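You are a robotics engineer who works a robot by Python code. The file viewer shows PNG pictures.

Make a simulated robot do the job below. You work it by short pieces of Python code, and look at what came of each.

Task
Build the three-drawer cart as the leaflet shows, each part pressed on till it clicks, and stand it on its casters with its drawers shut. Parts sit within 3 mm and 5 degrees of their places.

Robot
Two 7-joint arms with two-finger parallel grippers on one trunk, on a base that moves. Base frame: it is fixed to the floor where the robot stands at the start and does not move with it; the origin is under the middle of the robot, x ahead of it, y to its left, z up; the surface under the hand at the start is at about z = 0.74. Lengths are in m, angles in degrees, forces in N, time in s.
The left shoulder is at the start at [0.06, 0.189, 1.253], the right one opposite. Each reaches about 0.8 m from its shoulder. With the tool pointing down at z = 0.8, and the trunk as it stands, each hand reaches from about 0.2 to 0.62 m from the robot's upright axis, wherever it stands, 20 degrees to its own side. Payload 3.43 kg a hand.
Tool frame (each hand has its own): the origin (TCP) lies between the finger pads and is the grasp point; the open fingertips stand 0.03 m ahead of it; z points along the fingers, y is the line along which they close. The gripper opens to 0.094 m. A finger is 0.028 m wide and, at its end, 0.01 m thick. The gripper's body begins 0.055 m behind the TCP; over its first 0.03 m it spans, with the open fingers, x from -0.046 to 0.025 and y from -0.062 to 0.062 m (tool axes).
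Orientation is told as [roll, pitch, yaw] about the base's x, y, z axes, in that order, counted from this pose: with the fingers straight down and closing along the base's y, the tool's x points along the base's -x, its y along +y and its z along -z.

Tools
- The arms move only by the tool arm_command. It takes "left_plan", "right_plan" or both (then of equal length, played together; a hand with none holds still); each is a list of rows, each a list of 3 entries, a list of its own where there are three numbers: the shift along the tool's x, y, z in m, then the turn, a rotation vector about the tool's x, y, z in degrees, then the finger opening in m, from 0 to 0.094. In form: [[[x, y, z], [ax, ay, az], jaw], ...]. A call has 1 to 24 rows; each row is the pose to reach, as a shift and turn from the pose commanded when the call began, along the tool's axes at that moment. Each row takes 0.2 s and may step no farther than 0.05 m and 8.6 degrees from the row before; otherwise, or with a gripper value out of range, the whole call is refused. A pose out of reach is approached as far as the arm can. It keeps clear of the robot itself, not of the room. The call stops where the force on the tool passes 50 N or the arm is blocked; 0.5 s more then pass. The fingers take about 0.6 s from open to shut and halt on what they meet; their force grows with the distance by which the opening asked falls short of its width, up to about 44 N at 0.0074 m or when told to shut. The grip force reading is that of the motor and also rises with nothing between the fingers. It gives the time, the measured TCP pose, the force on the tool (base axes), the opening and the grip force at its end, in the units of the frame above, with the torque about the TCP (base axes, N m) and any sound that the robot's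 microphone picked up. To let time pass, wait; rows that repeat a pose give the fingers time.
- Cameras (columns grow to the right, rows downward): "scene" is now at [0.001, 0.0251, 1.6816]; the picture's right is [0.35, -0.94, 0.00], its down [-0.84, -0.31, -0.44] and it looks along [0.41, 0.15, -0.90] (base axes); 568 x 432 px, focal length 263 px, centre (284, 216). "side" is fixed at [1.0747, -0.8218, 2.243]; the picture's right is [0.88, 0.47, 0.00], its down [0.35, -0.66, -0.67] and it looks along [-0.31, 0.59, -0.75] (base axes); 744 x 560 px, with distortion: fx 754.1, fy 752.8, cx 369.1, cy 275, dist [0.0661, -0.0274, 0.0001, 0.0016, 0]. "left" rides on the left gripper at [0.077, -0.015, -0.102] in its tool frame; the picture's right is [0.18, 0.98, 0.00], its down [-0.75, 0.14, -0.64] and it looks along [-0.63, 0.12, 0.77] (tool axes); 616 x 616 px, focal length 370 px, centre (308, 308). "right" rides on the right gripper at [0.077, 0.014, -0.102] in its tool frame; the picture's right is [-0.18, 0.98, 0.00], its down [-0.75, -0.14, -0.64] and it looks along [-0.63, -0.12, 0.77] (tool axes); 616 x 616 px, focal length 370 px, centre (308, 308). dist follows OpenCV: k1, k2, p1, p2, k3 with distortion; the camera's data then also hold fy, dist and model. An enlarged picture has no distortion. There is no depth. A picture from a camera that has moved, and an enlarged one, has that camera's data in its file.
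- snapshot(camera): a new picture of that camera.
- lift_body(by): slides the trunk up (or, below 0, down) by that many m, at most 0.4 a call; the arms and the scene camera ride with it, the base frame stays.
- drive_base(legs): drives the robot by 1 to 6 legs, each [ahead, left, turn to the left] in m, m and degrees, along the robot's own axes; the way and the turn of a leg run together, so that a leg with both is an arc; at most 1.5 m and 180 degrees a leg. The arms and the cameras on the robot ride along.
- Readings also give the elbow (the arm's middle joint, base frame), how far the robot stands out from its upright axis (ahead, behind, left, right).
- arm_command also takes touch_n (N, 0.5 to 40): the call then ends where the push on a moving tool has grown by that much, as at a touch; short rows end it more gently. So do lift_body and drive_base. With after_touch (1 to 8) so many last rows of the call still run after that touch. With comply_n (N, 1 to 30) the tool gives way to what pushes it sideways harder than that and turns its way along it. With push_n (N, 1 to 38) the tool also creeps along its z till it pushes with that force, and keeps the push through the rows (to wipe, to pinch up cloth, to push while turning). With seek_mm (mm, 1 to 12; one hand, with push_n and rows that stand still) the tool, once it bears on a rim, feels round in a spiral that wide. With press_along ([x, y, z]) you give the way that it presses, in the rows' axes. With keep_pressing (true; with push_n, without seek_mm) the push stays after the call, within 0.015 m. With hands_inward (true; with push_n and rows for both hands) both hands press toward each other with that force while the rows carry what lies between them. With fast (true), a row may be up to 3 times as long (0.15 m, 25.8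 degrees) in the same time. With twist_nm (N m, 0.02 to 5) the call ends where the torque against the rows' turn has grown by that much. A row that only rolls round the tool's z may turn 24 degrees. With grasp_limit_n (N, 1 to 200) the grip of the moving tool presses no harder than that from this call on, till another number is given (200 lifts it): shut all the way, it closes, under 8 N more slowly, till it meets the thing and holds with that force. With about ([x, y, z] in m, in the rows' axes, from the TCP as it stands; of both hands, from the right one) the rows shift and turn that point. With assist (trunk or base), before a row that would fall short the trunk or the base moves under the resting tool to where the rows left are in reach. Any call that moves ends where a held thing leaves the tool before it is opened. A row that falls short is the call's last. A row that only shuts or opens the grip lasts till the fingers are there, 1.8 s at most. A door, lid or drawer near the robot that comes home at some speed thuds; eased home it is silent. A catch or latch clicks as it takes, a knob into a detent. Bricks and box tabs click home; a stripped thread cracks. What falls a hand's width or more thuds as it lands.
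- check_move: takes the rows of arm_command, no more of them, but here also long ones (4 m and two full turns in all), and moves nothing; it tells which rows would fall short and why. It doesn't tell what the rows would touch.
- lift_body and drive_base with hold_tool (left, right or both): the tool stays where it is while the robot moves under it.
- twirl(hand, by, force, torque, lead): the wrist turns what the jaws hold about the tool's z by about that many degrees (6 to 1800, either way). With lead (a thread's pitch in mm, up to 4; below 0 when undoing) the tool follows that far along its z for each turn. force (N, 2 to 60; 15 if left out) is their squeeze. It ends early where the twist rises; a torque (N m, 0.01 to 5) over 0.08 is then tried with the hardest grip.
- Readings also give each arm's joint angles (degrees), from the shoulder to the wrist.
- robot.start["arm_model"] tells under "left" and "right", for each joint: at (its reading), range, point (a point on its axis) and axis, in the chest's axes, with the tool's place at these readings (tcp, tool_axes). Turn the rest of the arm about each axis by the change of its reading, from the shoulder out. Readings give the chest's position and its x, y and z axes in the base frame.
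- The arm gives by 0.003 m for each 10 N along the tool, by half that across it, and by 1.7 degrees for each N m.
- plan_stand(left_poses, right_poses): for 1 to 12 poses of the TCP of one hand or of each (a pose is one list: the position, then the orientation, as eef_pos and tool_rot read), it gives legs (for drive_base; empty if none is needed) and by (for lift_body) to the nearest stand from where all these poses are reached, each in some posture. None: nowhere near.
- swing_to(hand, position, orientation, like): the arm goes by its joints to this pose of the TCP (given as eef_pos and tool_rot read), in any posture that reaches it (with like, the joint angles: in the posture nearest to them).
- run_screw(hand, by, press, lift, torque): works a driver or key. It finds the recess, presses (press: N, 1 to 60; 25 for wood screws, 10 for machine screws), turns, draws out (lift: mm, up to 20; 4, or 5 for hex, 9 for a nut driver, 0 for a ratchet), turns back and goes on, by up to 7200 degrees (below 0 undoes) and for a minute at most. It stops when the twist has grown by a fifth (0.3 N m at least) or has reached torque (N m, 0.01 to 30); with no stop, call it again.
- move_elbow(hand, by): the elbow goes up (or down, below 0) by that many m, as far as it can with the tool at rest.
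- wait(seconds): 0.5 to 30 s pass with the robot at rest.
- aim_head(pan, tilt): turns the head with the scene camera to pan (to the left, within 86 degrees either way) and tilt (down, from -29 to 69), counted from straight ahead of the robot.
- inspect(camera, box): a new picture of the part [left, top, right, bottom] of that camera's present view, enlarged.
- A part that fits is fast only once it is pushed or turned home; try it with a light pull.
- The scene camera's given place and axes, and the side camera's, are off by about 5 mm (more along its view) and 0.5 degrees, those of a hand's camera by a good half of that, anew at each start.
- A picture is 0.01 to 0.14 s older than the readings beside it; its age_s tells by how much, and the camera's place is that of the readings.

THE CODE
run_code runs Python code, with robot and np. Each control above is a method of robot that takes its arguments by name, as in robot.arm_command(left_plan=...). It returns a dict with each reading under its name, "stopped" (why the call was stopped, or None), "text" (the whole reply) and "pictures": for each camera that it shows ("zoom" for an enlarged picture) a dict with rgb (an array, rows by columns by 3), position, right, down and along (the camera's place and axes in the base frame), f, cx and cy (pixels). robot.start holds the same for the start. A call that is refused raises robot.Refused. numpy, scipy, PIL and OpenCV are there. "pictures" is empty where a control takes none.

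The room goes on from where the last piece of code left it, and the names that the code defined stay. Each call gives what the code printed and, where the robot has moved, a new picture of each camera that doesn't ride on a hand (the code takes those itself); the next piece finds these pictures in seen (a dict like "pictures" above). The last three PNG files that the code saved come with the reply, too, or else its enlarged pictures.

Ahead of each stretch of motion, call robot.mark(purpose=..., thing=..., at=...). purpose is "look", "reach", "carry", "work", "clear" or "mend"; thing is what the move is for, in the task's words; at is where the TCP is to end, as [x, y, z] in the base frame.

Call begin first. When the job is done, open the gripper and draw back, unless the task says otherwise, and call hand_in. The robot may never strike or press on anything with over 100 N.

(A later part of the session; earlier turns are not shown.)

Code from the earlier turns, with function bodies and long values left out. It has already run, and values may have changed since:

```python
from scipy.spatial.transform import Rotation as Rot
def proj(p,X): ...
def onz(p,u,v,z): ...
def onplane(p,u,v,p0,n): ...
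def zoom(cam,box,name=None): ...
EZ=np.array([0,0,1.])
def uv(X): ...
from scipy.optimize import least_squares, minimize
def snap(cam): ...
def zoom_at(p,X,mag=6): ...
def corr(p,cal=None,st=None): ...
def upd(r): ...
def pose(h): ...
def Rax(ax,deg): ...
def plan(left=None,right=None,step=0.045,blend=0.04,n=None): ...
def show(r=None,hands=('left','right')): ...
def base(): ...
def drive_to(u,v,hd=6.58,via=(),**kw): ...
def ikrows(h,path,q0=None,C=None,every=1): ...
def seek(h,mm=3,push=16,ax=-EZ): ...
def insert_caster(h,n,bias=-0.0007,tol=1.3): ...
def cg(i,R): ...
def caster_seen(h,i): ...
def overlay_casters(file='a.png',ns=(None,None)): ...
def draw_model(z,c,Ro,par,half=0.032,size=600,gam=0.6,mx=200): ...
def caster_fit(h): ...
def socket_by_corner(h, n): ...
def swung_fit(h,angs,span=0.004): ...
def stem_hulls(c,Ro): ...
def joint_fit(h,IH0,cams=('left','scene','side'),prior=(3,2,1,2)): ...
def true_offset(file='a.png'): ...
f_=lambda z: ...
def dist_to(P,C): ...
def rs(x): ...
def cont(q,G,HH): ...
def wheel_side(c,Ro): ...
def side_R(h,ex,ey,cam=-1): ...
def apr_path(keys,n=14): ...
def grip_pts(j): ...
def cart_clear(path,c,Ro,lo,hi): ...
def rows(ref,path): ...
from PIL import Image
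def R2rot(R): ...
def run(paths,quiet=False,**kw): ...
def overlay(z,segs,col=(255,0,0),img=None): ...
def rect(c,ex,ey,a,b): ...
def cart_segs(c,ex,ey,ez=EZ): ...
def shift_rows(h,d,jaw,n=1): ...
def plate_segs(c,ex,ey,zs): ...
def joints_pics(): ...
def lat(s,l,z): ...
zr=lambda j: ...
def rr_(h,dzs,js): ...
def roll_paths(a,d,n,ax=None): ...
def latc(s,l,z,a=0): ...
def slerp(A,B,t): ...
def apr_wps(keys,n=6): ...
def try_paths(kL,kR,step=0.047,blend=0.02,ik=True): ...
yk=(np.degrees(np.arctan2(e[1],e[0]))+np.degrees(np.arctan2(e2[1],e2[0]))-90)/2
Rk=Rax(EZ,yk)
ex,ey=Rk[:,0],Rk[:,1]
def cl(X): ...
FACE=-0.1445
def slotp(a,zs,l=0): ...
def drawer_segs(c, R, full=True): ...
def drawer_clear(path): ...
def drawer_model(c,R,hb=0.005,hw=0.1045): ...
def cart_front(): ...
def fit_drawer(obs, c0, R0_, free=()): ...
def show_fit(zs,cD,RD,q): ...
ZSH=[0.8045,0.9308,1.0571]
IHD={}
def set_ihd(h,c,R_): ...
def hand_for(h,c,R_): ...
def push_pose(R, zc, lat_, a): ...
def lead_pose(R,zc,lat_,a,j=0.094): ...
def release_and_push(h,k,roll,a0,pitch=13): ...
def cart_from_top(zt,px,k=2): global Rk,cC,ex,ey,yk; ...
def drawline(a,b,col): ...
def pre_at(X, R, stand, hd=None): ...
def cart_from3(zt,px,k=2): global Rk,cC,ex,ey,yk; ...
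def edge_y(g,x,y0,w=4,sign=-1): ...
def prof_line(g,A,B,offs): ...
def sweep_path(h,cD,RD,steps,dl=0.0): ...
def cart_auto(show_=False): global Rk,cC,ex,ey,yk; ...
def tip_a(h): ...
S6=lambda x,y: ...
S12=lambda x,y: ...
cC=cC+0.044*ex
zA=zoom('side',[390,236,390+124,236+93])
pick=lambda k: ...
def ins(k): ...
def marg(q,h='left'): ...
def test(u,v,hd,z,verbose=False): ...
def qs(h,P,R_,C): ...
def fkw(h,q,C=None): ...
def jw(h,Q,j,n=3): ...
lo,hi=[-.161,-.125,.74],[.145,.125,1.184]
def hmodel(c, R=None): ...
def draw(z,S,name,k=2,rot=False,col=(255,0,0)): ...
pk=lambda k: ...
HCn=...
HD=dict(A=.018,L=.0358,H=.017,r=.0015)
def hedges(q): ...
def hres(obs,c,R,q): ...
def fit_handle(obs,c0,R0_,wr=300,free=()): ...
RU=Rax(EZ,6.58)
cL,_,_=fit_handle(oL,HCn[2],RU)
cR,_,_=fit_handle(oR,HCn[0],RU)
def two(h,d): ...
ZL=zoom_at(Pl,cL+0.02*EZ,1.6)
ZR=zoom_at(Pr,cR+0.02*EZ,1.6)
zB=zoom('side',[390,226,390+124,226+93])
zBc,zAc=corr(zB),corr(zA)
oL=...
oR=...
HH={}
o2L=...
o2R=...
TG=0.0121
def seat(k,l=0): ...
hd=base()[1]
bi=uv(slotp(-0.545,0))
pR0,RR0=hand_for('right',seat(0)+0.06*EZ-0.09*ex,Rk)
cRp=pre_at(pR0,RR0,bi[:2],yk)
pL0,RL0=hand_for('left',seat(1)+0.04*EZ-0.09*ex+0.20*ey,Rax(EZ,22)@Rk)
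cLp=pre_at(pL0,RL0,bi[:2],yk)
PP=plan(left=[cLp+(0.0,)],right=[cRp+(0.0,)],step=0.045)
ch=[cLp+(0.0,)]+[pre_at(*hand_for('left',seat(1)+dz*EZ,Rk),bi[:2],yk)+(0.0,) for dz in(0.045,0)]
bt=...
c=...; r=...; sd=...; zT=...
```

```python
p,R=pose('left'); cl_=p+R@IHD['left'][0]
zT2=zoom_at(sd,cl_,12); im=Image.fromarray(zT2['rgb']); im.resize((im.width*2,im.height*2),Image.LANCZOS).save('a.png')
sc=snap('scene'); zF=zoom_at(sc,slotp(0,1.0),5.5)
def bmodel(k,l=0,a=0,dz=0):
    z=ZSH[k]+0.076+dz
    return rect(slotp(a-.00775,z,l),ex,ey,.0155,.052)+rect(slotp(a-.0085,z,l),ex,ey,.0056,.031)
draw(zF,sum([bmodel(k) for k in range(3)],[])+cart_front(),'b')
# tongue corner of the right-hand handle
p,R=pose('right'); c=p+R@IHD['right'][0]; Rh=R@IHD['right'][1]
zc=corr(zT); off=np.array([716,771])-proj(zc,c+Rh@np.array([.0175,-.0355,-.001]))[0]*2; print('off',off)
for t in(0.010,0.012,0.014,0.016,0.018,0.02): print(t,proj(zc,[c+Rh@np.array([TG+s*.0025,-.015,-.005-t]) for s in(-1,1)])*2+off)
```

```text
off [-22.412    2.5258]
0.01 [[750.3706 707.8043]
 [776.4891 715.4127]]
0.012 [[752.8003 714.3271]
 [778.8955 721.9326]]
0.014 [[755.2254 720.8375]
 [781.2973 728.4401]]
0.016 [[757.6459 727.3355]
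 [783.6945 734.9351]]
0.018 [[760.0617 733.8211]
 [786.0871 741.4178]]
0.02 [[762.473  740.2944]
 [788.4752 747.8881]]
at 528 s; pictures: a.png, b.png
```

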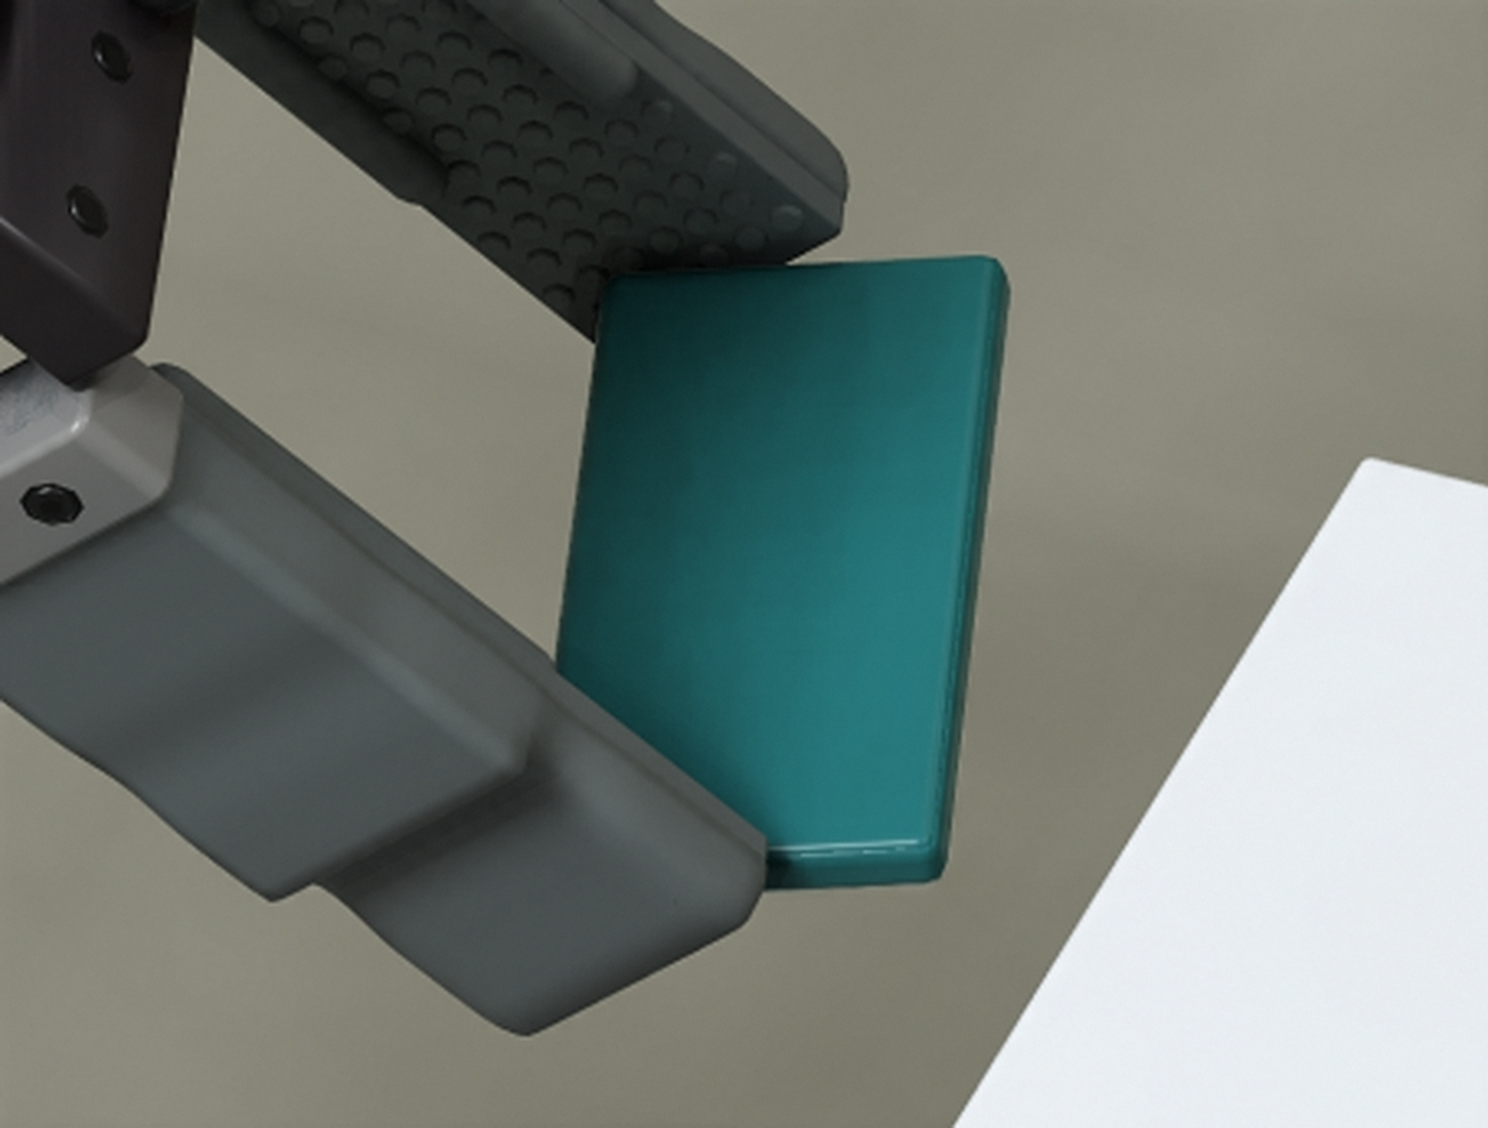

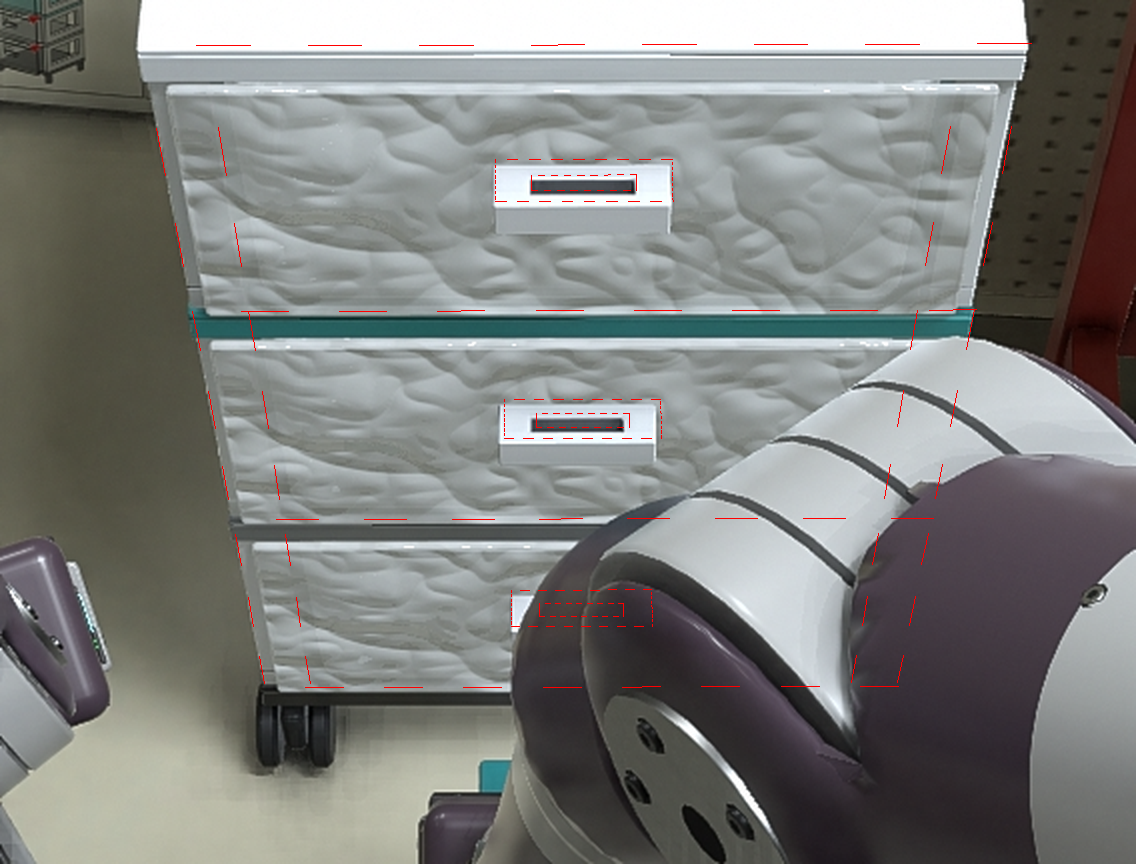

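```python
ph,Rh_=hand_for('right',seat(0)+0.042*EZ-0.002*ex,Rk)
PP=plan(right=[(ph,Rh_,0.0)],step=0.025)
print(robot.check_move(right_plan=rows(pose('right'),PP['right']))['text'][:200], cart_clear(PP['right'][-1:],cC*np.array([1,1,0]),Rk,[-.1445,-.125,.74],hi))
robot.mark(purpose='carry',thing='handle',at=[float(x) for x in hand_for('right',seat(0),Rk)[0]])
r=run(PP)
def look_in(h,k,name='a',mag=2.2):
    p,R=pose(h); c=p+R@IHD[h][0]; Rh=R@IHD[h][1]
    P_=snap(h); Z_=zoom_at(P_,c-0.022*EZ,mag); draw(Z_,bmodel(k),name); print('handle',cl(c),np.round(np.degrees(Rot.from_matrix(Rk.T@Rh).as_rotvec()),2)); return P_,Z_,c,Rh
Pr,ZR,c,Rh=look_in('right',0)
Image.fromarray(Pr['rgb']).save('b.png')
```

```text
every row is in reach [np.float64(0.02)]
R uv [ 0.3096 -0.2723  0.9502] rot [  0.  -31.9  10. ] F [-0.1, -0.6, 1.0] T [0.04, -0.02, 0.0] w 0.0709 g 43.9 q [-29.  57.  59.  45.  57. -18. -31.]
  t 529.8 stopped: None | right joints allow a turn about the tool's z of: [260.0, -160.0] | stops so far: 1, the hardest at 54 N
handle [-0.1671 -0.0006  0.9284] [-0.08  0.1  -0.2 ]
at 530 s; pictures: scene, side, a.png, b.png
```

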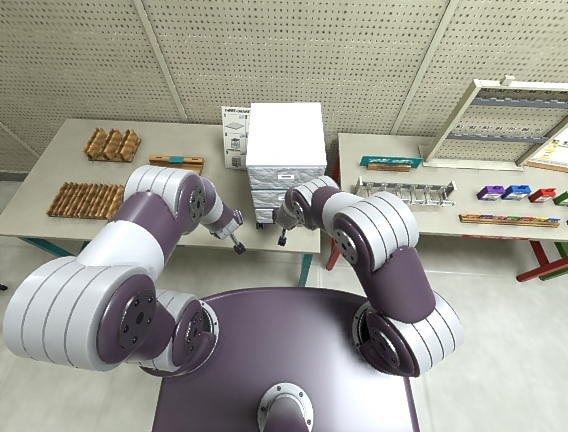

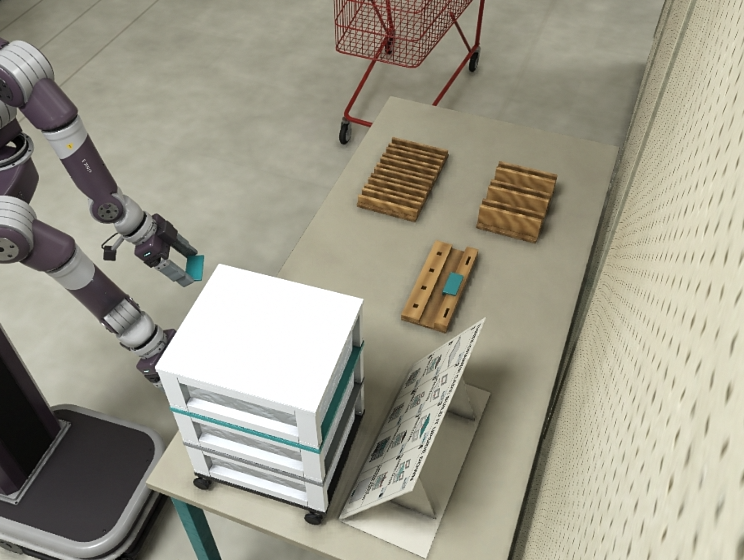

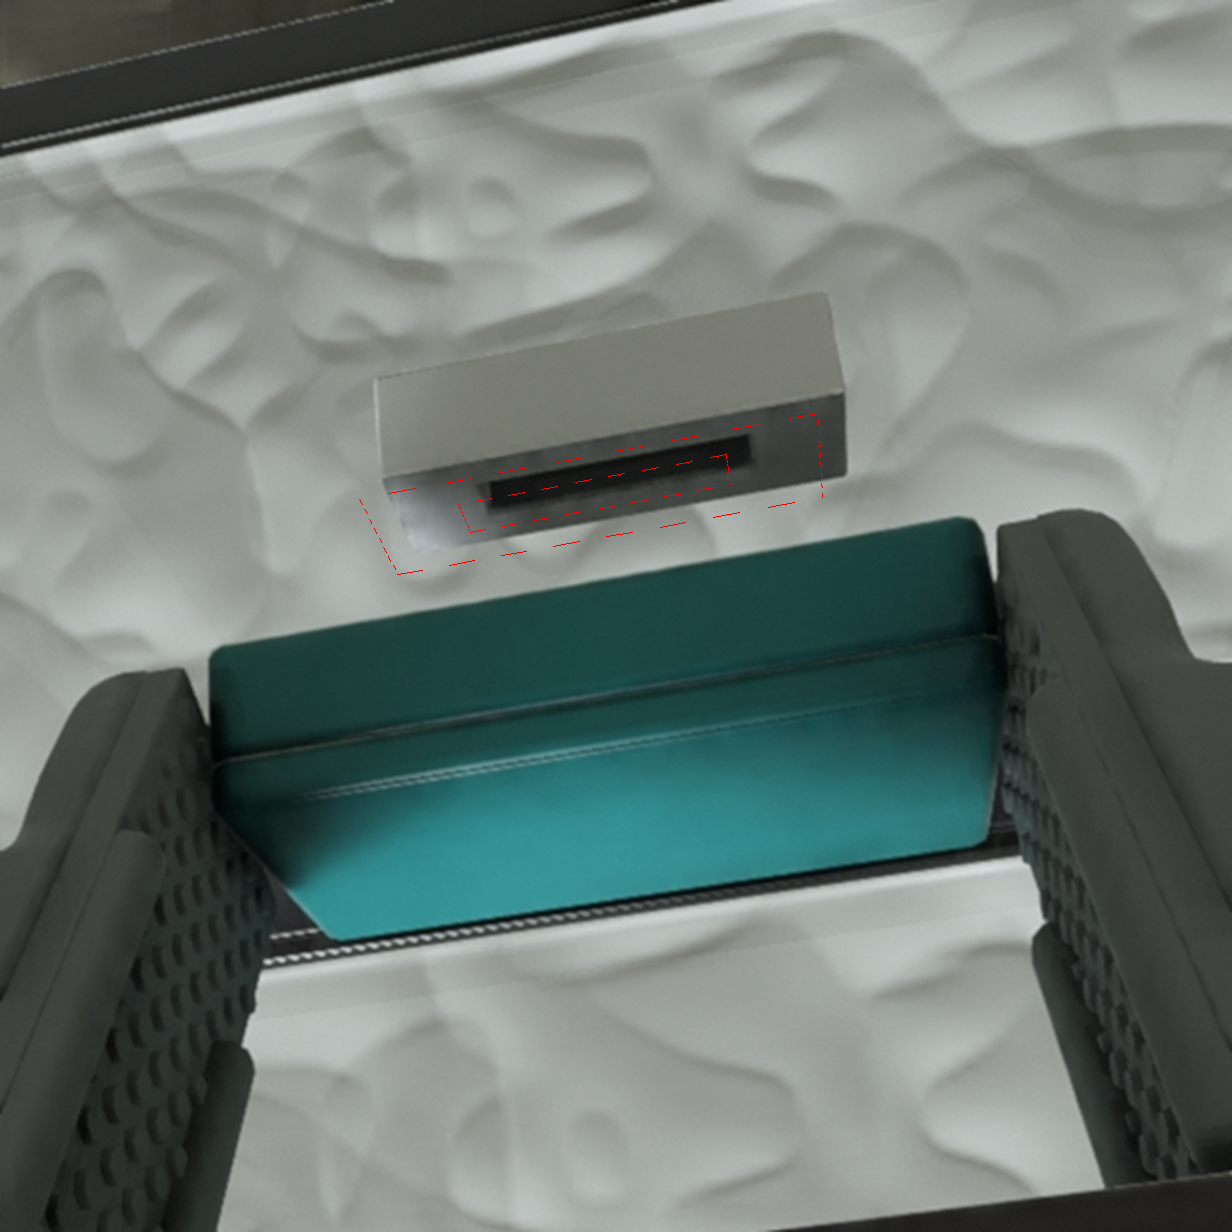

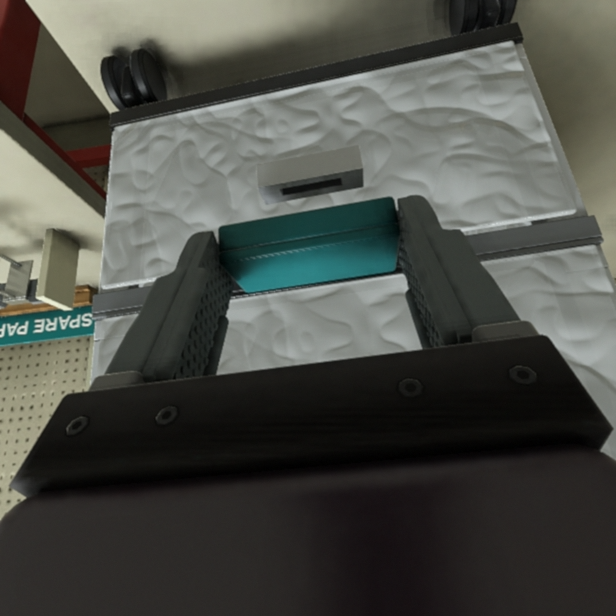

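```python
def z2(cam,l,t,w):
    z=zoom(cam,[l,t,l+w,t+w]); z['cam']=cam; return z
e1=z2('right',70,105,205); e2=z2('right',411,20,205); e3=z2('right',248,110,123)
for n,z in(('a',e1),('b',e2),('c',e3)):
    im=Image.fromarray(z['rgb']); im.resize((im.width*2,im.height*2),Image.LANCZOS).save(n+'.png')
```

```text
at 530 s; pictures: a.png, b.png, c.png
```

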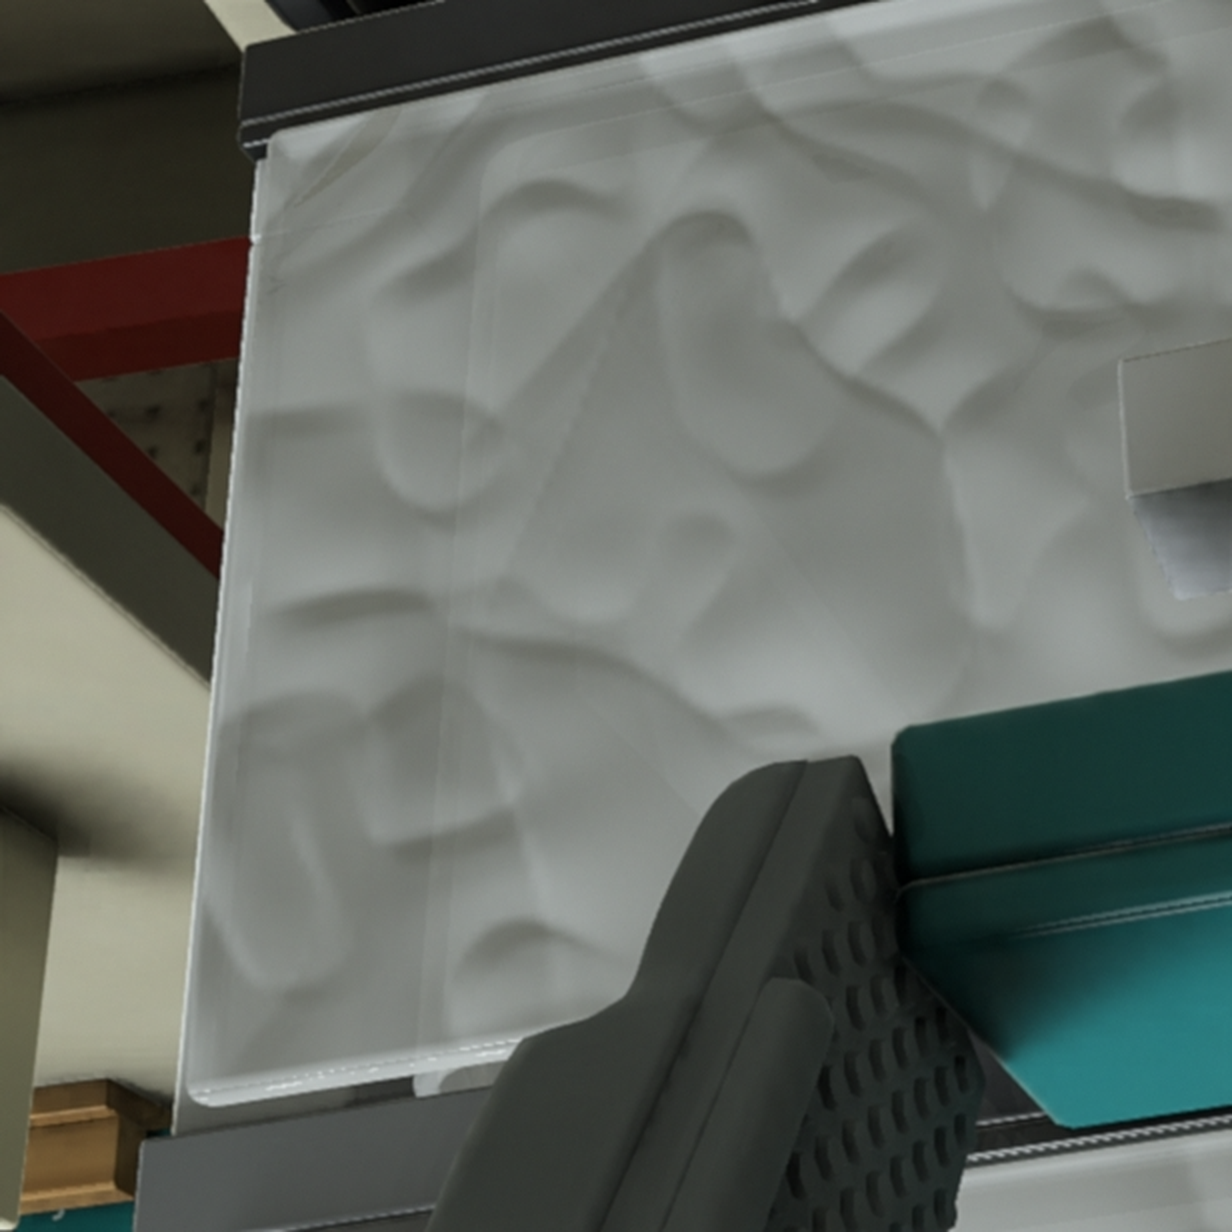

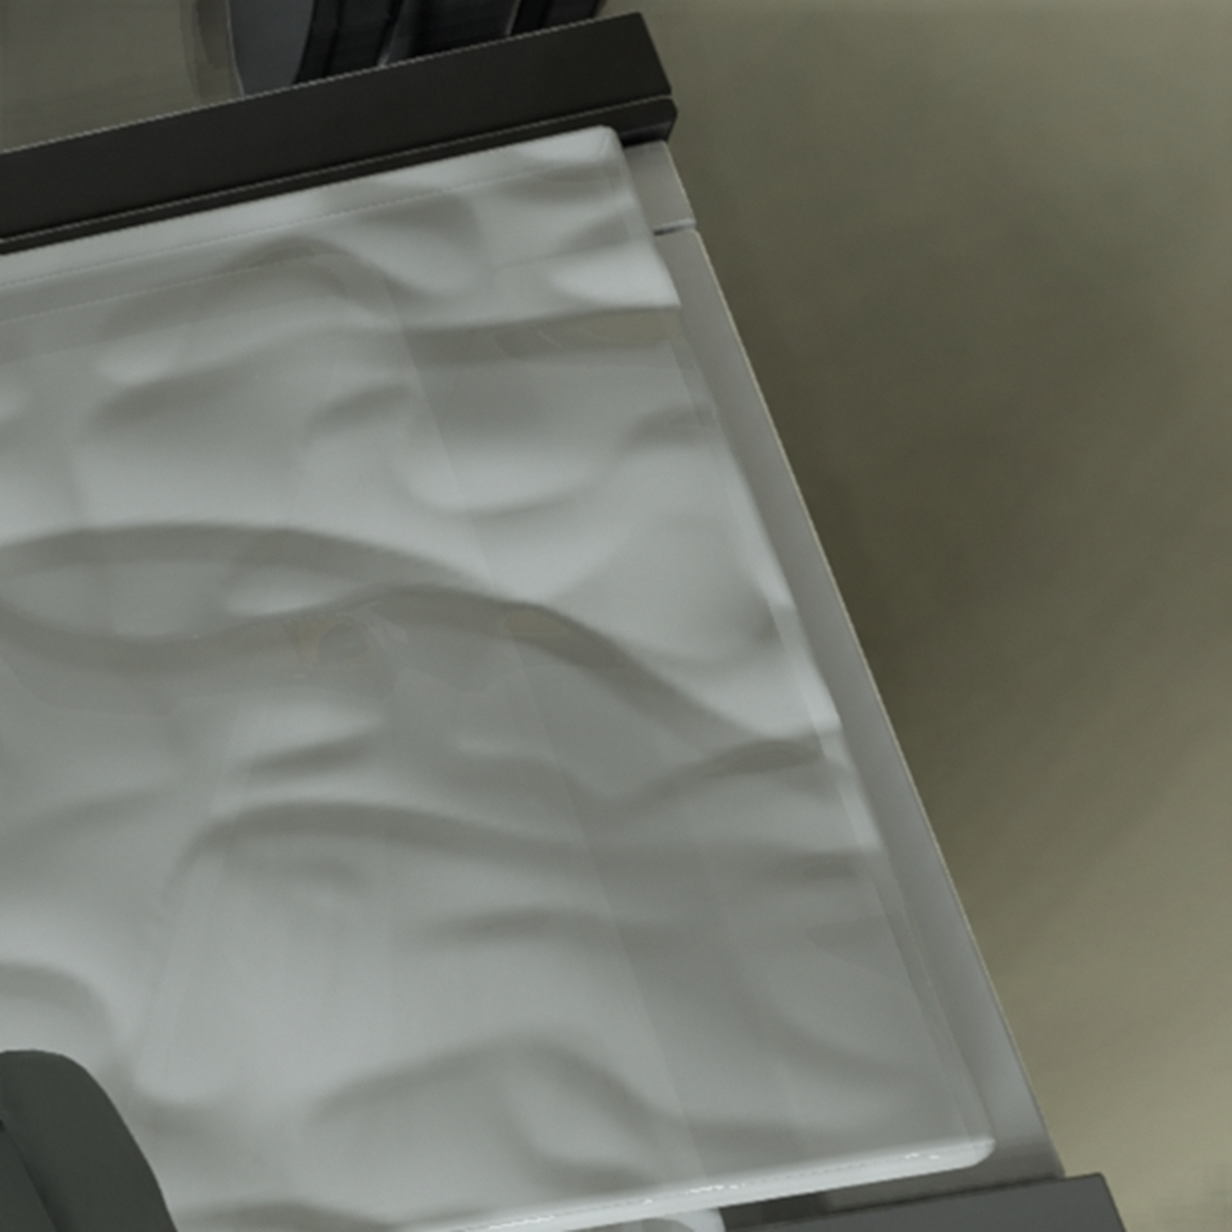

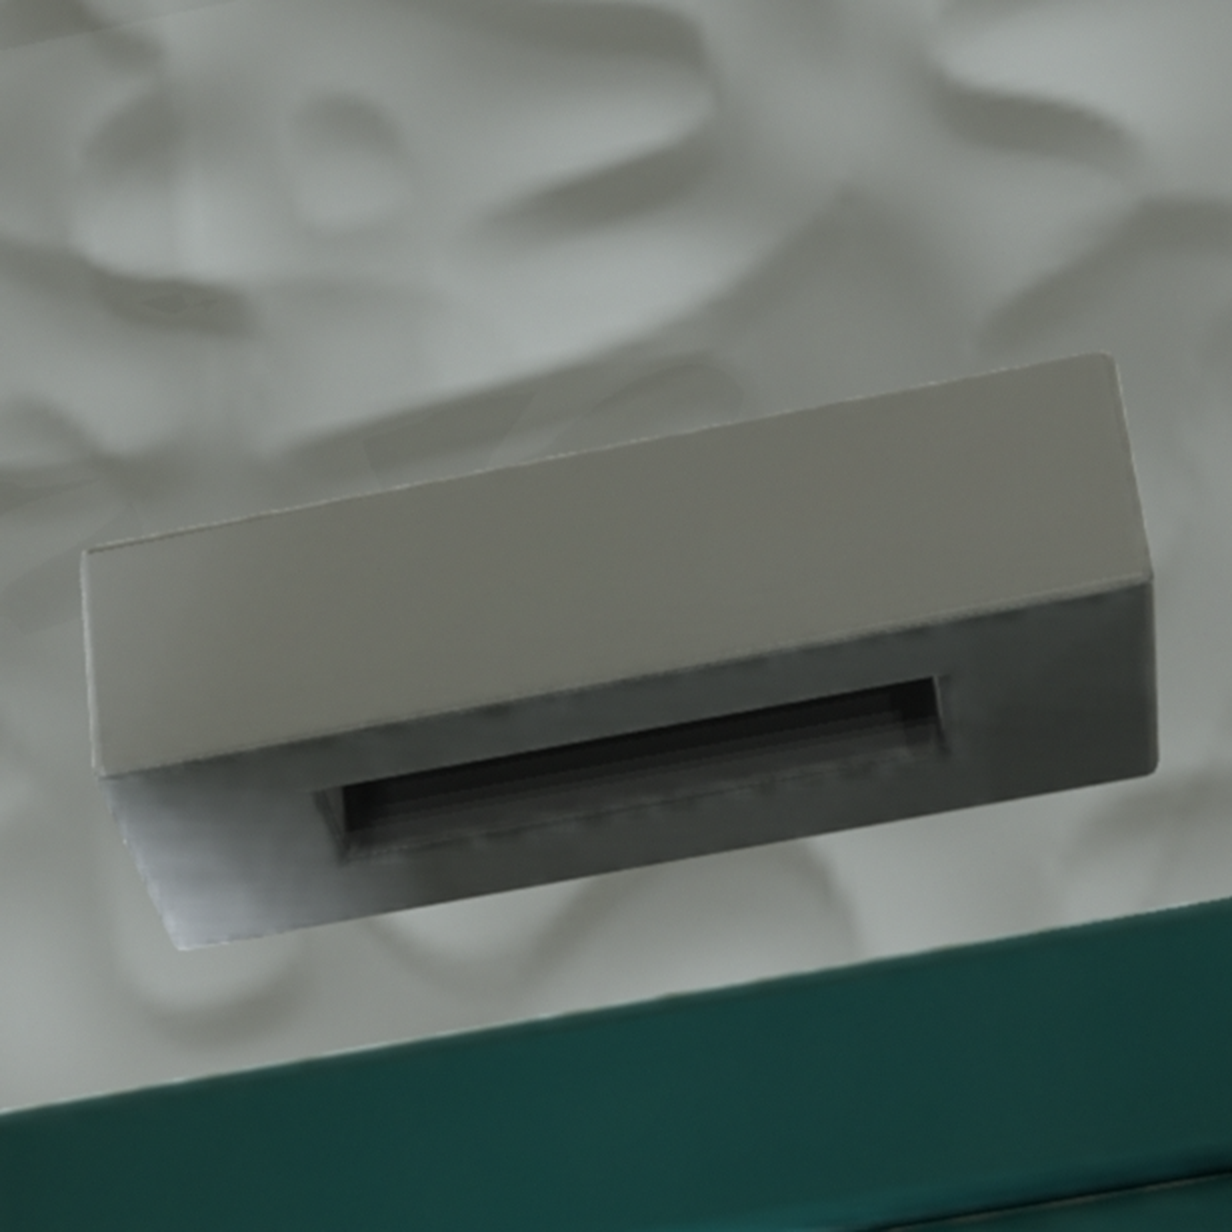

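```python
def fit_face(obs,wr=2000):
    # obs: (zoom,k,(l,z) on the face plane,(x,y))
    def m(x): return Rot.from_rotvec(x[3:]).as_matrix()
    c0=slotp(0,np.mean([o[2][1] for o in obs]))
    def res(x):
        out=[]
        for z,k,(l,zz),px in obs:
            X=c0+Rk@(x[:3]+m(x)@np.array([0,l,zz-c0[2]])); zc=corr(z); out+=list((proj(zc,X)[0]-np.array(px)/k)*np.linalg.norm(X-zc['position'])/zc['f']*1000)
        return np.r_[out,x[3:]*wr/100]
    s=least_squares(res,np.zeros(6),x_scale=1e-3); print('face res',np.round(s.fun[:-3],2),'shift',np.round(s.x[:3]*1000,2),'rot',np.round(np.degrees(s.x[3:]),2))
    return c0+Rk@s.x[:3],Rk@m(s.x),c0[2]
W=.1244
cF,RF,z0=fit_face([(e1,2,(-W,.7905),(243,48)),(e1,2,(-W,.8045),(239,130)),(e1,2,(-W,.9168),(141,1143)),(e2,2,(W,.7905),(641,13)),(e2,2,(W,.8045),(673,99)),(e2,2,(W,.9168),(1100,1175))])
loc=lambda X:np.round((RF.T@(X-cF)+np.array([0,0,z0]))*1000,2)
for a in(0,0.001,0.002):
    P0=cF+a*RF[:,0]
    pts=[loc(onplane(corr(z),x/2,y/2,P0,RF[:,0])) for z,(x,y) in((e1,(270,137)),(e1,(186,1085)),(e2,(618,134)),(e2,(994,1140)))]
    b=[loc(onplane(corr(e3),x/2,y/2,P0,RF[:,0])) for x,y in((178,951),(1157,771))]
    print(a,'panel w',pts[2][1]-pts[0][1],pts[3][1]-pts[1][1],'mid',(pts[2][1]+pts[0][1])/2,'bracket rear',b)
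oR=[(ZR,2,'lip',(250,642)),(ZR,2,'lip',(930,521)),(ZR,2,'far',(360,938)),(ZR,2,'far',(950,848)),(ZR,2,'vR',(210,700)),(ZR,2,'tR',(305,908)),(ZR,2,'vL',(989,560)),(ZR,2,'tL',(995,785))]
c1,R1,q=fit_handle(oR,c,Rh); print('handle',loc(c1),'tongue',loc(c1+TG*R1[:,0]), 'shift from model',np.round(Rk.T@(c1-c)*1000,2))
c2,R2,q=fit_handle(oR,c,Rh,wr=3); print('free rot',loc(c2),np.round(np.degrees(Rot.from_matrix(RF.T@R2).as_rotvec()),2))
```

```text
face res [ 0.22 -1.15 -0.53  1.65  0.04 -0.43 -0.43 -1.14  0.85  1.49 -0.17 -0.41] shift [-1.35  3.98 -1.54] rot [0.11 0.03 0.02]
0 panel w 239.09 238.70999999999998 mid -0.8250000000000028 bracket rear [array([  0.  , -26.99, 880.65]), array([  0.  ,  25.23, 880.44])]
0.001 panel w 240.54000000000002 240.14 mid -0.8999999999999986 bracket rear [array([  1.  , -27.22, 879.95]), array([  1.  ,  25.31, 879.74])]
0.002 panel w 241.97 241.59 mid -0.9749999999999943 bracket rear [array([  2.  , -27.45, 879.24]), array([  2.  ,  25.4 , 879.03])]
res [ 0.09  0.16  0.09  0.13 -0.1   0.   -0.12  0.03] rot [-0. -0.  0.] {}
handle [-21.71  -2.85 931.15] tongue [ -9.61  -2.89 931.13] shift from model [-0.44  1.5   1.18]
res [-0.01  0.02 -0.04  0.01 -0.04  0.05 -0.03  0.04] rot [ 0.1  -0.73  0.23] {}
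free rot [-21.63  -2.88 931.03] [-0.1  -0.65  0.01]
at 530 s; pictures: none, as the robot has not moved
```

```python
def pair(zA_,pA,zB_,pB,a,k=2):
    A=cl(onplane(corr(zA_),pA[0]/k,pA[1]/k,slotp(a,0),ex)); B=cl(onplane(corr(zB_),pB[0]/k,pB[1]/k,slotp(a,0),ex))
    return 'w %.1f mid %.1f z %.1f %.1f'%(abs(B[1]-A[1])*1000,(A[1]+B[1])*500,A[2]*1000,B[2]*1000)
for a in(-0.002,0,0.002):
    print('a',a)
    for nm,pa,pb in(('base bot',(243,48),(641,13)),('base top',(239,130),(673,99)),('grey bot',(141,1143),(1100,1175)),('panel bot',(270,137),(618,134)),('panel top',(186,1085),(994,1140)),('frame',(174,1133),(1062,1175))):
        print('  hand',nm,pair(e1,pa,e2,pb,a))
g1=zoom('scene',[240,155,240+47,155+36]); g2=zoom('scene',[287,155,287+47,155+36]); g1['cam']=g2['cam']='scene'
for n,z in(('a',g1),('b',g2)):
    im=Image.fromarray(z['rgb']); im.resize((im.width*2,im.height*2),Image.LANCZOS).save(n+'.png')
g3=zoom('side',[285,375,285+93,375+70]); g3['cam']='side'
sdz=zoom('side',[145,250,145+240,250+180]); sdz['cam']='side'
im=Image.fromarray(sdz['rgb']); im.resize((im.width*2,im.height*2),Image.LANCZOS).save('c.png')
```

```text
a -0.002
  hand base bot w 247.9 mid 4.0 z 790.7 791.1
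  hand base top w 247.4 mid 4.2 z 801.9 802.3
  hand grey bot w 247.8 mid 3.9 z 915.8 916.2
  hand panel bot w 238.2 mid 3.3 z 803.8 805.0
  hand panel top w 237.8 mid 2.8 z 910.8 911.9
  hand frame w 242.1 mid 4.2 z 915.3 915.7
a 0
  hand base bot w 250.9 mid 3.9 z 788.2 788.6
  hand base top w 250.3 mid 4.1 z 799.6 800.0
  hand grey bot w 250.7 mid 3.7 z 914.8 915.2
  hand panel bot w 241.1 mid 3.1 z 801.4 802.7
  hand panel top w 240.5 mid 2.6 z 909.8 910.9
  hand frame w 245.0 mid 4.1 z 914.3 914.7
a 0.002
  hand base bot w 254.0 mid 3.8 z 785.7 786.1
  hand base top w 253.3 mid 3.9 z 797.2 797.6
  hand grey bot w 253.8 mid 3.6 z 913.8 914.3
  hand panel bot w 244.0 mid 3.0 z 799.1 800.4
  hand panel top w 243.4 mid 2.5 z 908.8 909.8
  hand frame w 247.9 mid 4.0 z 913.4 913.7
at 530 s; pictures: a.png, b.png, c.png
```

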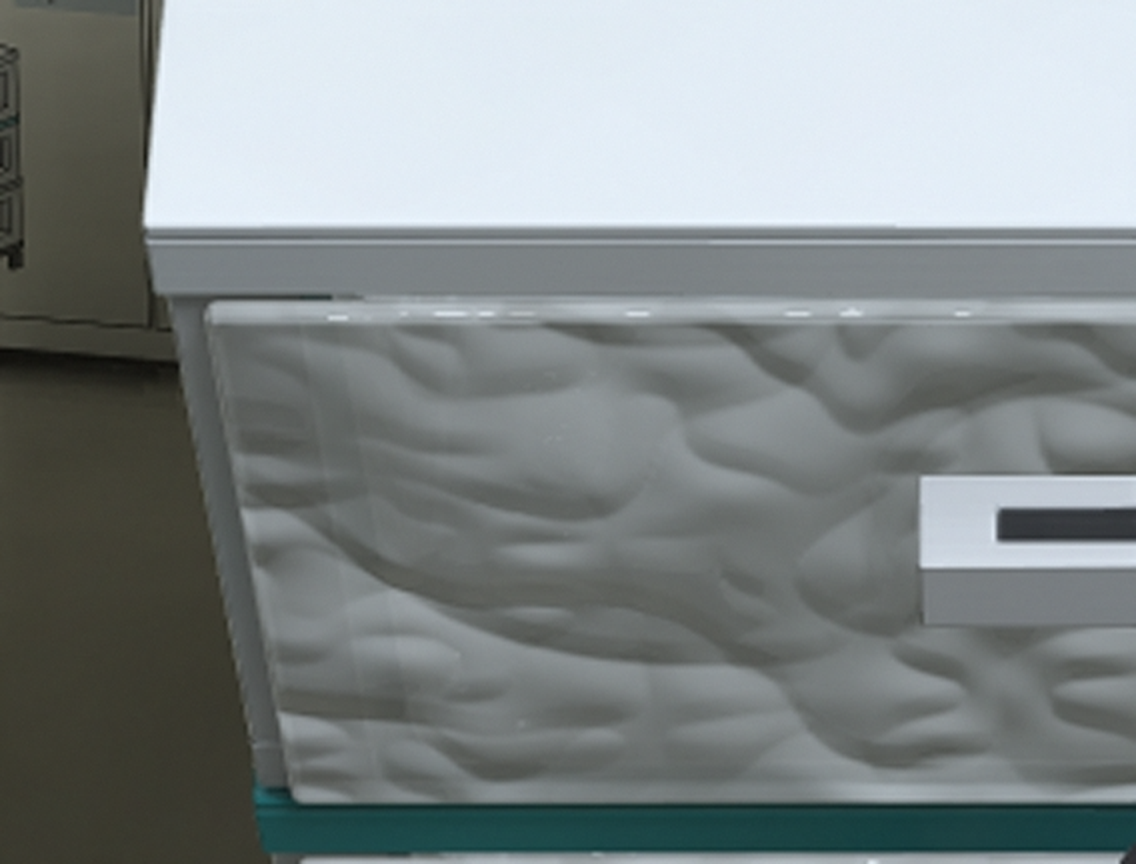

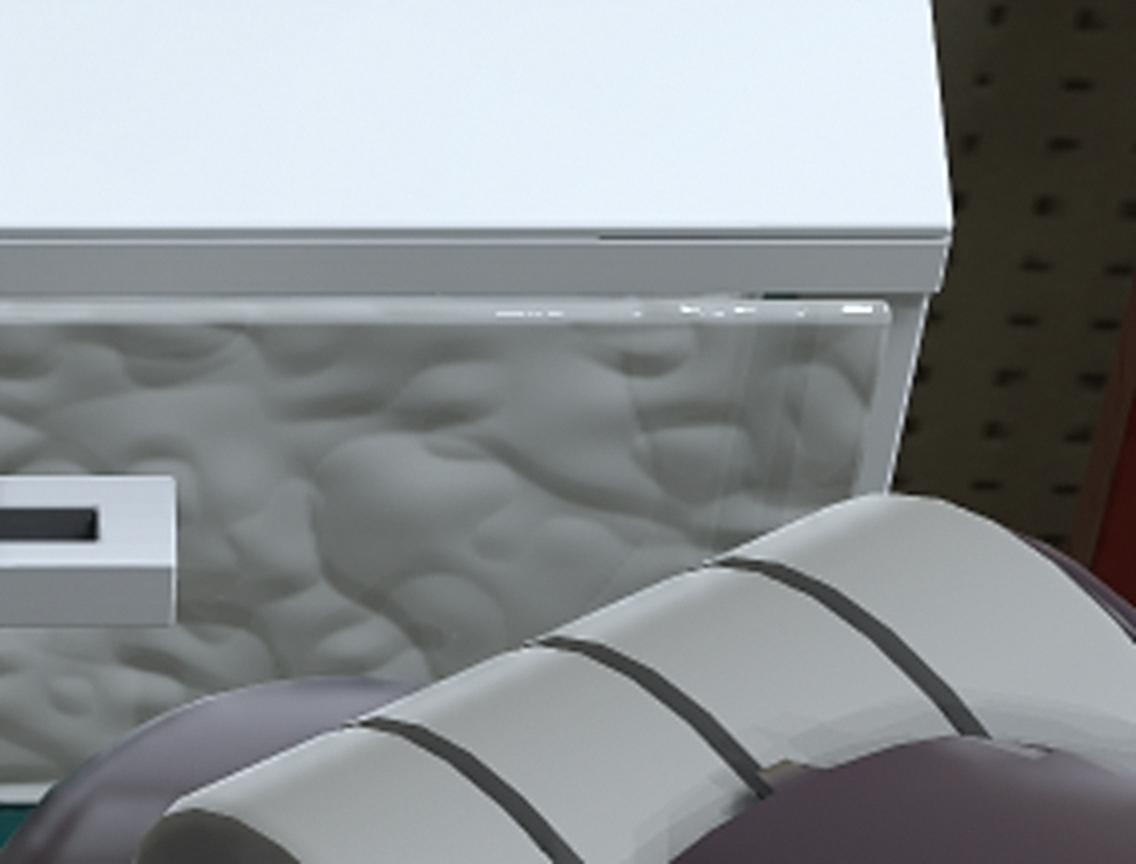

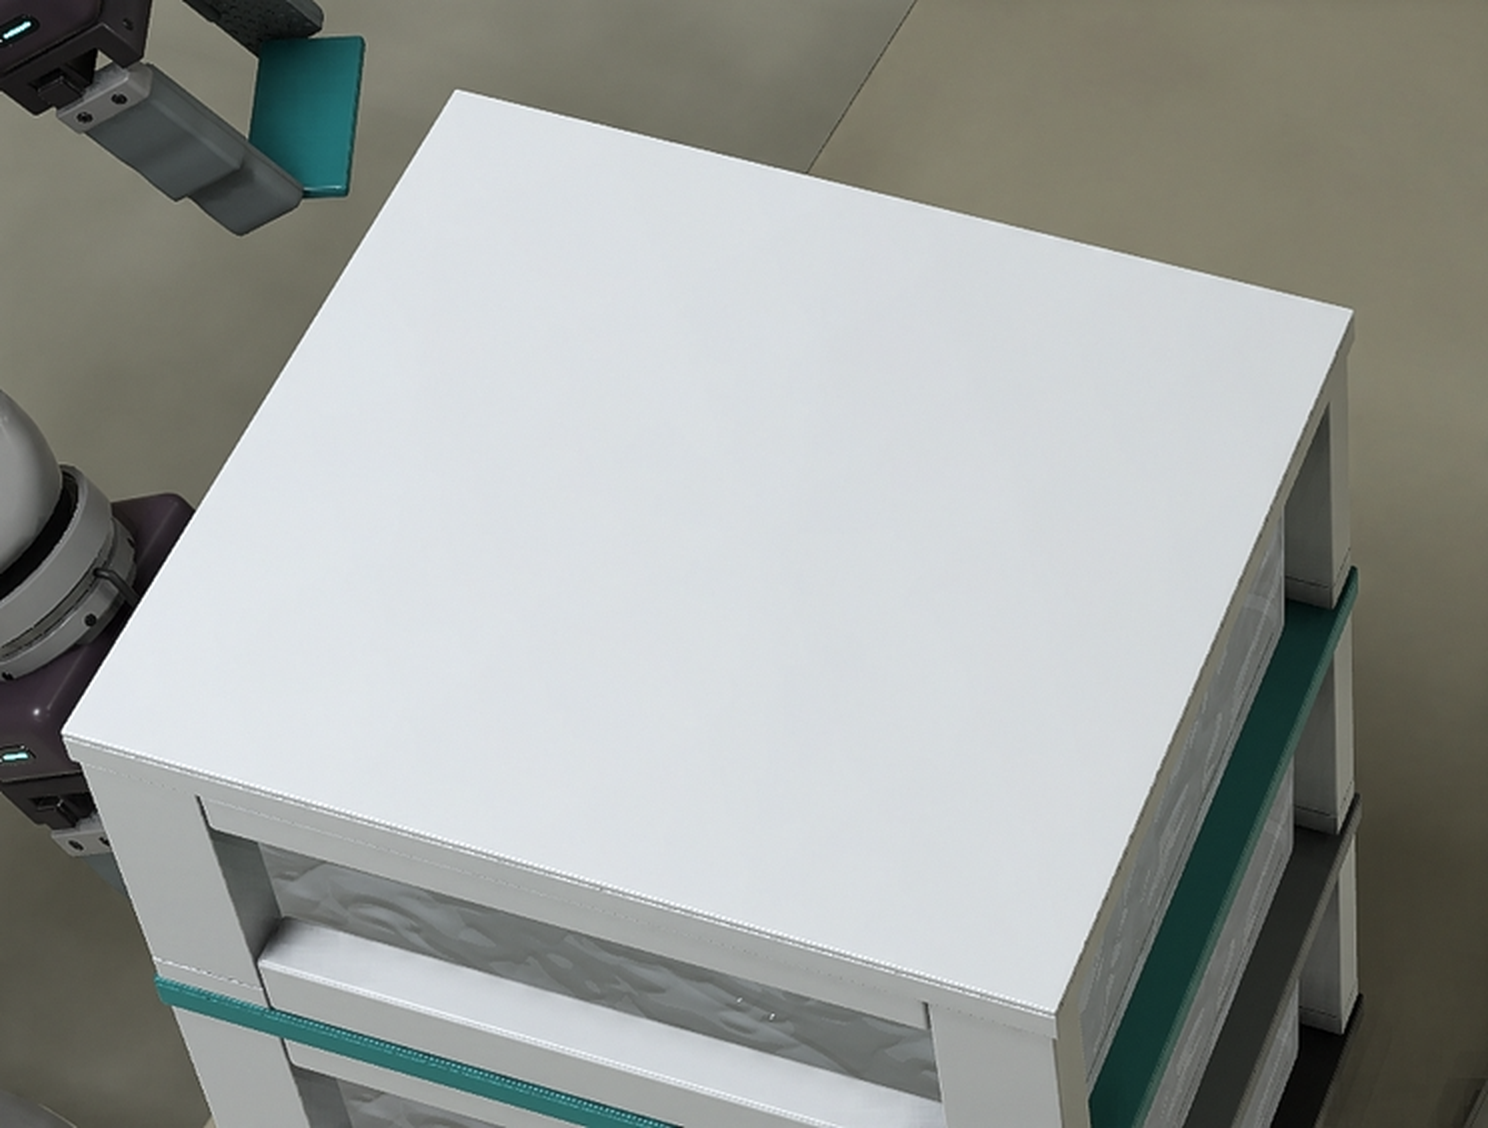

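```python
X=np.array([cl(onz(corr(sdz),x/2,y/2,1.184)) for x,y in((457,89),(1355,310),(1055,1015),(62,737))]); print(X, X[0,1]-X[3,1],X[1,1]-X[2,1],X[1,0]-X[0,0],X[2,0]-X[3,0])
def slot_from(z,ap,rear,front,slot):
    zc=corr(z); Rr=[onplane(zc,x/2,y/2,slotp(ap,0),ex) for x,y in rear]; zt=np.mean([x[2] for x in Rr])
    f=lambda L:np.array([cl(onz(zc,x/2,y/2,zt))-[FACE,0,0] for x,y in L])*1000
    print('rear',f(rear).round(2).tolist(),'\nfront',f(front).round(2).tolist(),'\nslot',f(slot).round(2).tolist())
    return f(slot).mean(0),f(rear),f(front)
S_,r_,f_=slot_from(e3,-0.00215,[(178,951),(1157,771)],[(100,778),(1152,578)],[(313,795),(940,676),(945,745),(345,862)])
for L in(.0358,.036):
    HD['L']=L
    for wr in(300,3):
        c1,R1,q=fit_handle(oR,c,Rh,wr=wr); tip=c1+R1@np.array([TG,0,-.016]); print(L,wr,'tip',(cl(tip)-[FACE,0,0])*1000,'slot',S_.round(2))
```

```text
[[-0.144   0.1246  1.184 ]
 [ 0.1449  0.1244  1.184 ]
 [ 0.1445 -0.1253  1.184 ]
 [-0.1434 -0.1259  1.184 ]] 0.2505 0.24969999999999998 0.2889 0.2879
rear [[-2.1, -22.9, 879.6], [-2.2, 29.0, 879.6]] 
front [[-17.2, -22.7, 879.6], [-17.3, 29.1, 879.6]] 
slot [[-12.8, -13.0, 879.6], [-13.0, 18.6, 879.6], [-7.6, 18.5, 879.6], [-7.0, -12.7, 879.6]]
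res [ 0.09  0.16  0.09  0.13 -0.1   0.   -0.12  0.03] rot [-0. -0.  0.] {}
0.0358 300 tip [-10.9   0.9 913.6] slot [-10.1    2.85 879.6 ]
res [-0.01  0.02 -0.04  0.01 -0.04  0.05 -0.03  0.04] rot [ 0.1  -0.73  0.23] {}
0.0358 3 tip [-10.7   0.9 913.6] slot [-10.1    2.85 879.6 ]
res [ 0.15  0.23  0.15  0.2  -0.13 -0.02 -0.15  0.01] rot [-0.   -0.01  0.  ] {}
0.036 300 tip [-10.3   0.8 913.3] slot [-10.1    2.85 879.6 ]
res [-0.    0.02 -0.03  0.01 -0.03  0.03 -0.02  0.03] rot [ 0.12 -1.11  0.27] {}
0.036 3 tip [ -9.9   0.9 913.3] slot [-10.1    2.85 879.6 ]
at 530 s; pictures: none, as the robot has not moved
```

```python
import cv2
HD['L']=.036
def rectify(P_,ap,zlo,zhi,dx=np.zeros(6),s=0.0004):
    ls=np.arange(-.125,.125,s); zz=np.arange(zlo,zhi,s); Lg,Zg=np.meshgrid(ls,zz); z0=(zlo+zhi)/2
    Y=np.stack([np.zeros(Lg.size),Lg.ravel(),Zg.ravel()-z0],1)
    X=slotp(ap,z0)+(dx[:3]+Y@Rot.from_rotvec(dx[3:]).as_matrix().T)@Rk.T
    uvp=proj(corr(P_),X).astype(np.float32)-0.5
    return uvp[:,0].reshape(Lg.shape),uvp[:,1].reshape(Lg.shape),Y
def handmask(P_):
    m=np.ones((616,616),np.uint8)
    poly=np.array([(0,616),(0,370),(80,345),(120,300),(170,235),(205,215),(395,180),(430,185),(470,215),(520,300),(616,310),(616,616)]) if P_['cam']=='right' else np.array([(0,616),(0,320),(95,300),(130,225),(185,185),(225,185),(420,220),(445,240),(480,275),(530,365),(616,390),(616,616)])
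    cv2.fillPoly(m,[poly.astype(np.int32)],0); return m
def track(P0,P1,ap,k,verbose=True):
    # shift of the drawer front (cart axes, relative to the readings) from picture P0 to P1
    zlo,zhi=ZSH[k]+0.004,ZSH[k]+0.108
    def prep(P_,dx):
        mx,my,Y=rectify(P_,ap,zlo,zhi,dx); g=P_['rgb'].astype(np.float32).mean(2)
        I=cv2.remap(g,mx,my,cv2.INTER_CUBIC); M=cv2.remap(handmask(P_),mx,my,cv2.INTER_NEAREST)
        L_=Y[:,1].reshape(M.shape); Z_=Y[:,2].reshape(M.shape)+(zlo+zhi)/2-ZSH[k]
        M=M*(np.abs(L_)<.112)*~((np.abs(L_)<.04)&(Z_>.04)&(Z_<.085))
        I=np.log(I+5); Hp=cv2.GaussianBlur(I,(0,0),1.5)-cv2.GaussianBlur(I,(0,0),7); return Hp,cv2.erode(M.astype(np.uint8),np.ones((15,15)))
    A,MA=prep(P0,np.zeros(6)); B,MB=prep(P1,np.zeros(6)); M=(MA*MB)>0
    f=lambda x:np.r_[((prep(P1,x)[0]-A)[M])[::3]*30,x[3:]*2000]
    def jac(x):
        f0=f(x); return np.stack([(f(x+np.eye(6)[i]*(2e-4 if i<3 else 1e-3))-f0)/(2e-4 if i<3 else 1e-3) for i in range(6)],1)
    s=least_squares(f,np.zeros(6),jac=jac,loss='soft_l1',f_scale=0.3,x_scale=1e-3,max_nfev=40)
    B,_=prep(P1,s.x); print('track mm',np.round(s.x[:3]*1000,2),'deg',np.round(np.degrees(s.x[3:]),2),'ncc %.2f'%np.corrcoef(A[M],B[M])[0,1])
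    return s.x,(zlo+zhi)/2
c1,R1,q=fit_handle(oR,c,Rh,wr=30); set_ihd('right',c1,R1)
def tipw(h,t=.016):
    p,R=pose(h); return p+R@IHD[h][0]+R@IHD[h][1]@np.array([TG,0,-t])
SL=slotp(-0.0098,0.8796,0.00285); Pref=Pr; AP=-0.0019
d=SL+0.0035*EZ-tipw('right'); print(np.round(Rk.T@d*1000,1))
dv=d[2]*EZ; dh=d-dv
rw=[shift_rows('right',dh*a+dv*b,0.0)[0] for a,b in((.5,.15),(.9,.45),(1,.75),(1,.93),(1,1))]
r=upd(robot.arm_command(right_plan=rw)); show(r,['right'])
P1=snap('right'); x,z0=track(Pref,P1,AP,0)
def slot_now(x,z0): o=slotp(AP,z0); return o+Rk@(x[:3]+Rot.from_rotvec(x[3:]).apply(Rk.T@(SL-o)))
print('slot - tip',np.round(Rk.T@(slot_now(x,z0)-tipw('right'))*1000,2))
Image.fromarray(np.hstack([Pref['rgb'],P1['rgb']])).save('a.png')
```

```text
res [ 0.1   0.15  0.09  0.14 -0.09 -0.01 -0.11  0.02] rot [ 0.02 -0.36  0.08] {}
[  0.4   2.  -30.2]
R uv [ 0.3096 -0.2702  0.9185] rot [  0.  -32.   10.1] F [-0.5, 0.6, -0.2] T [-0.04, 0.0, -0.01] w 0.0709 g 44.4 q [-29.  65.  56.  40.  56. -18. -30.]
  t 531.6 stopped: None | right joints allow a turn about the tool's z of: [250.0, -160.0] | stops so far: 1, the hardest at 54 N
track mm [ 1.03 -0.07  0.3 ] deg [0.08 0.11 0.  ] ncc 0.98
slot - tip [ 1.32 -0.25 -1.73]
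at 532 s; pictures: scene, side, a.png
```

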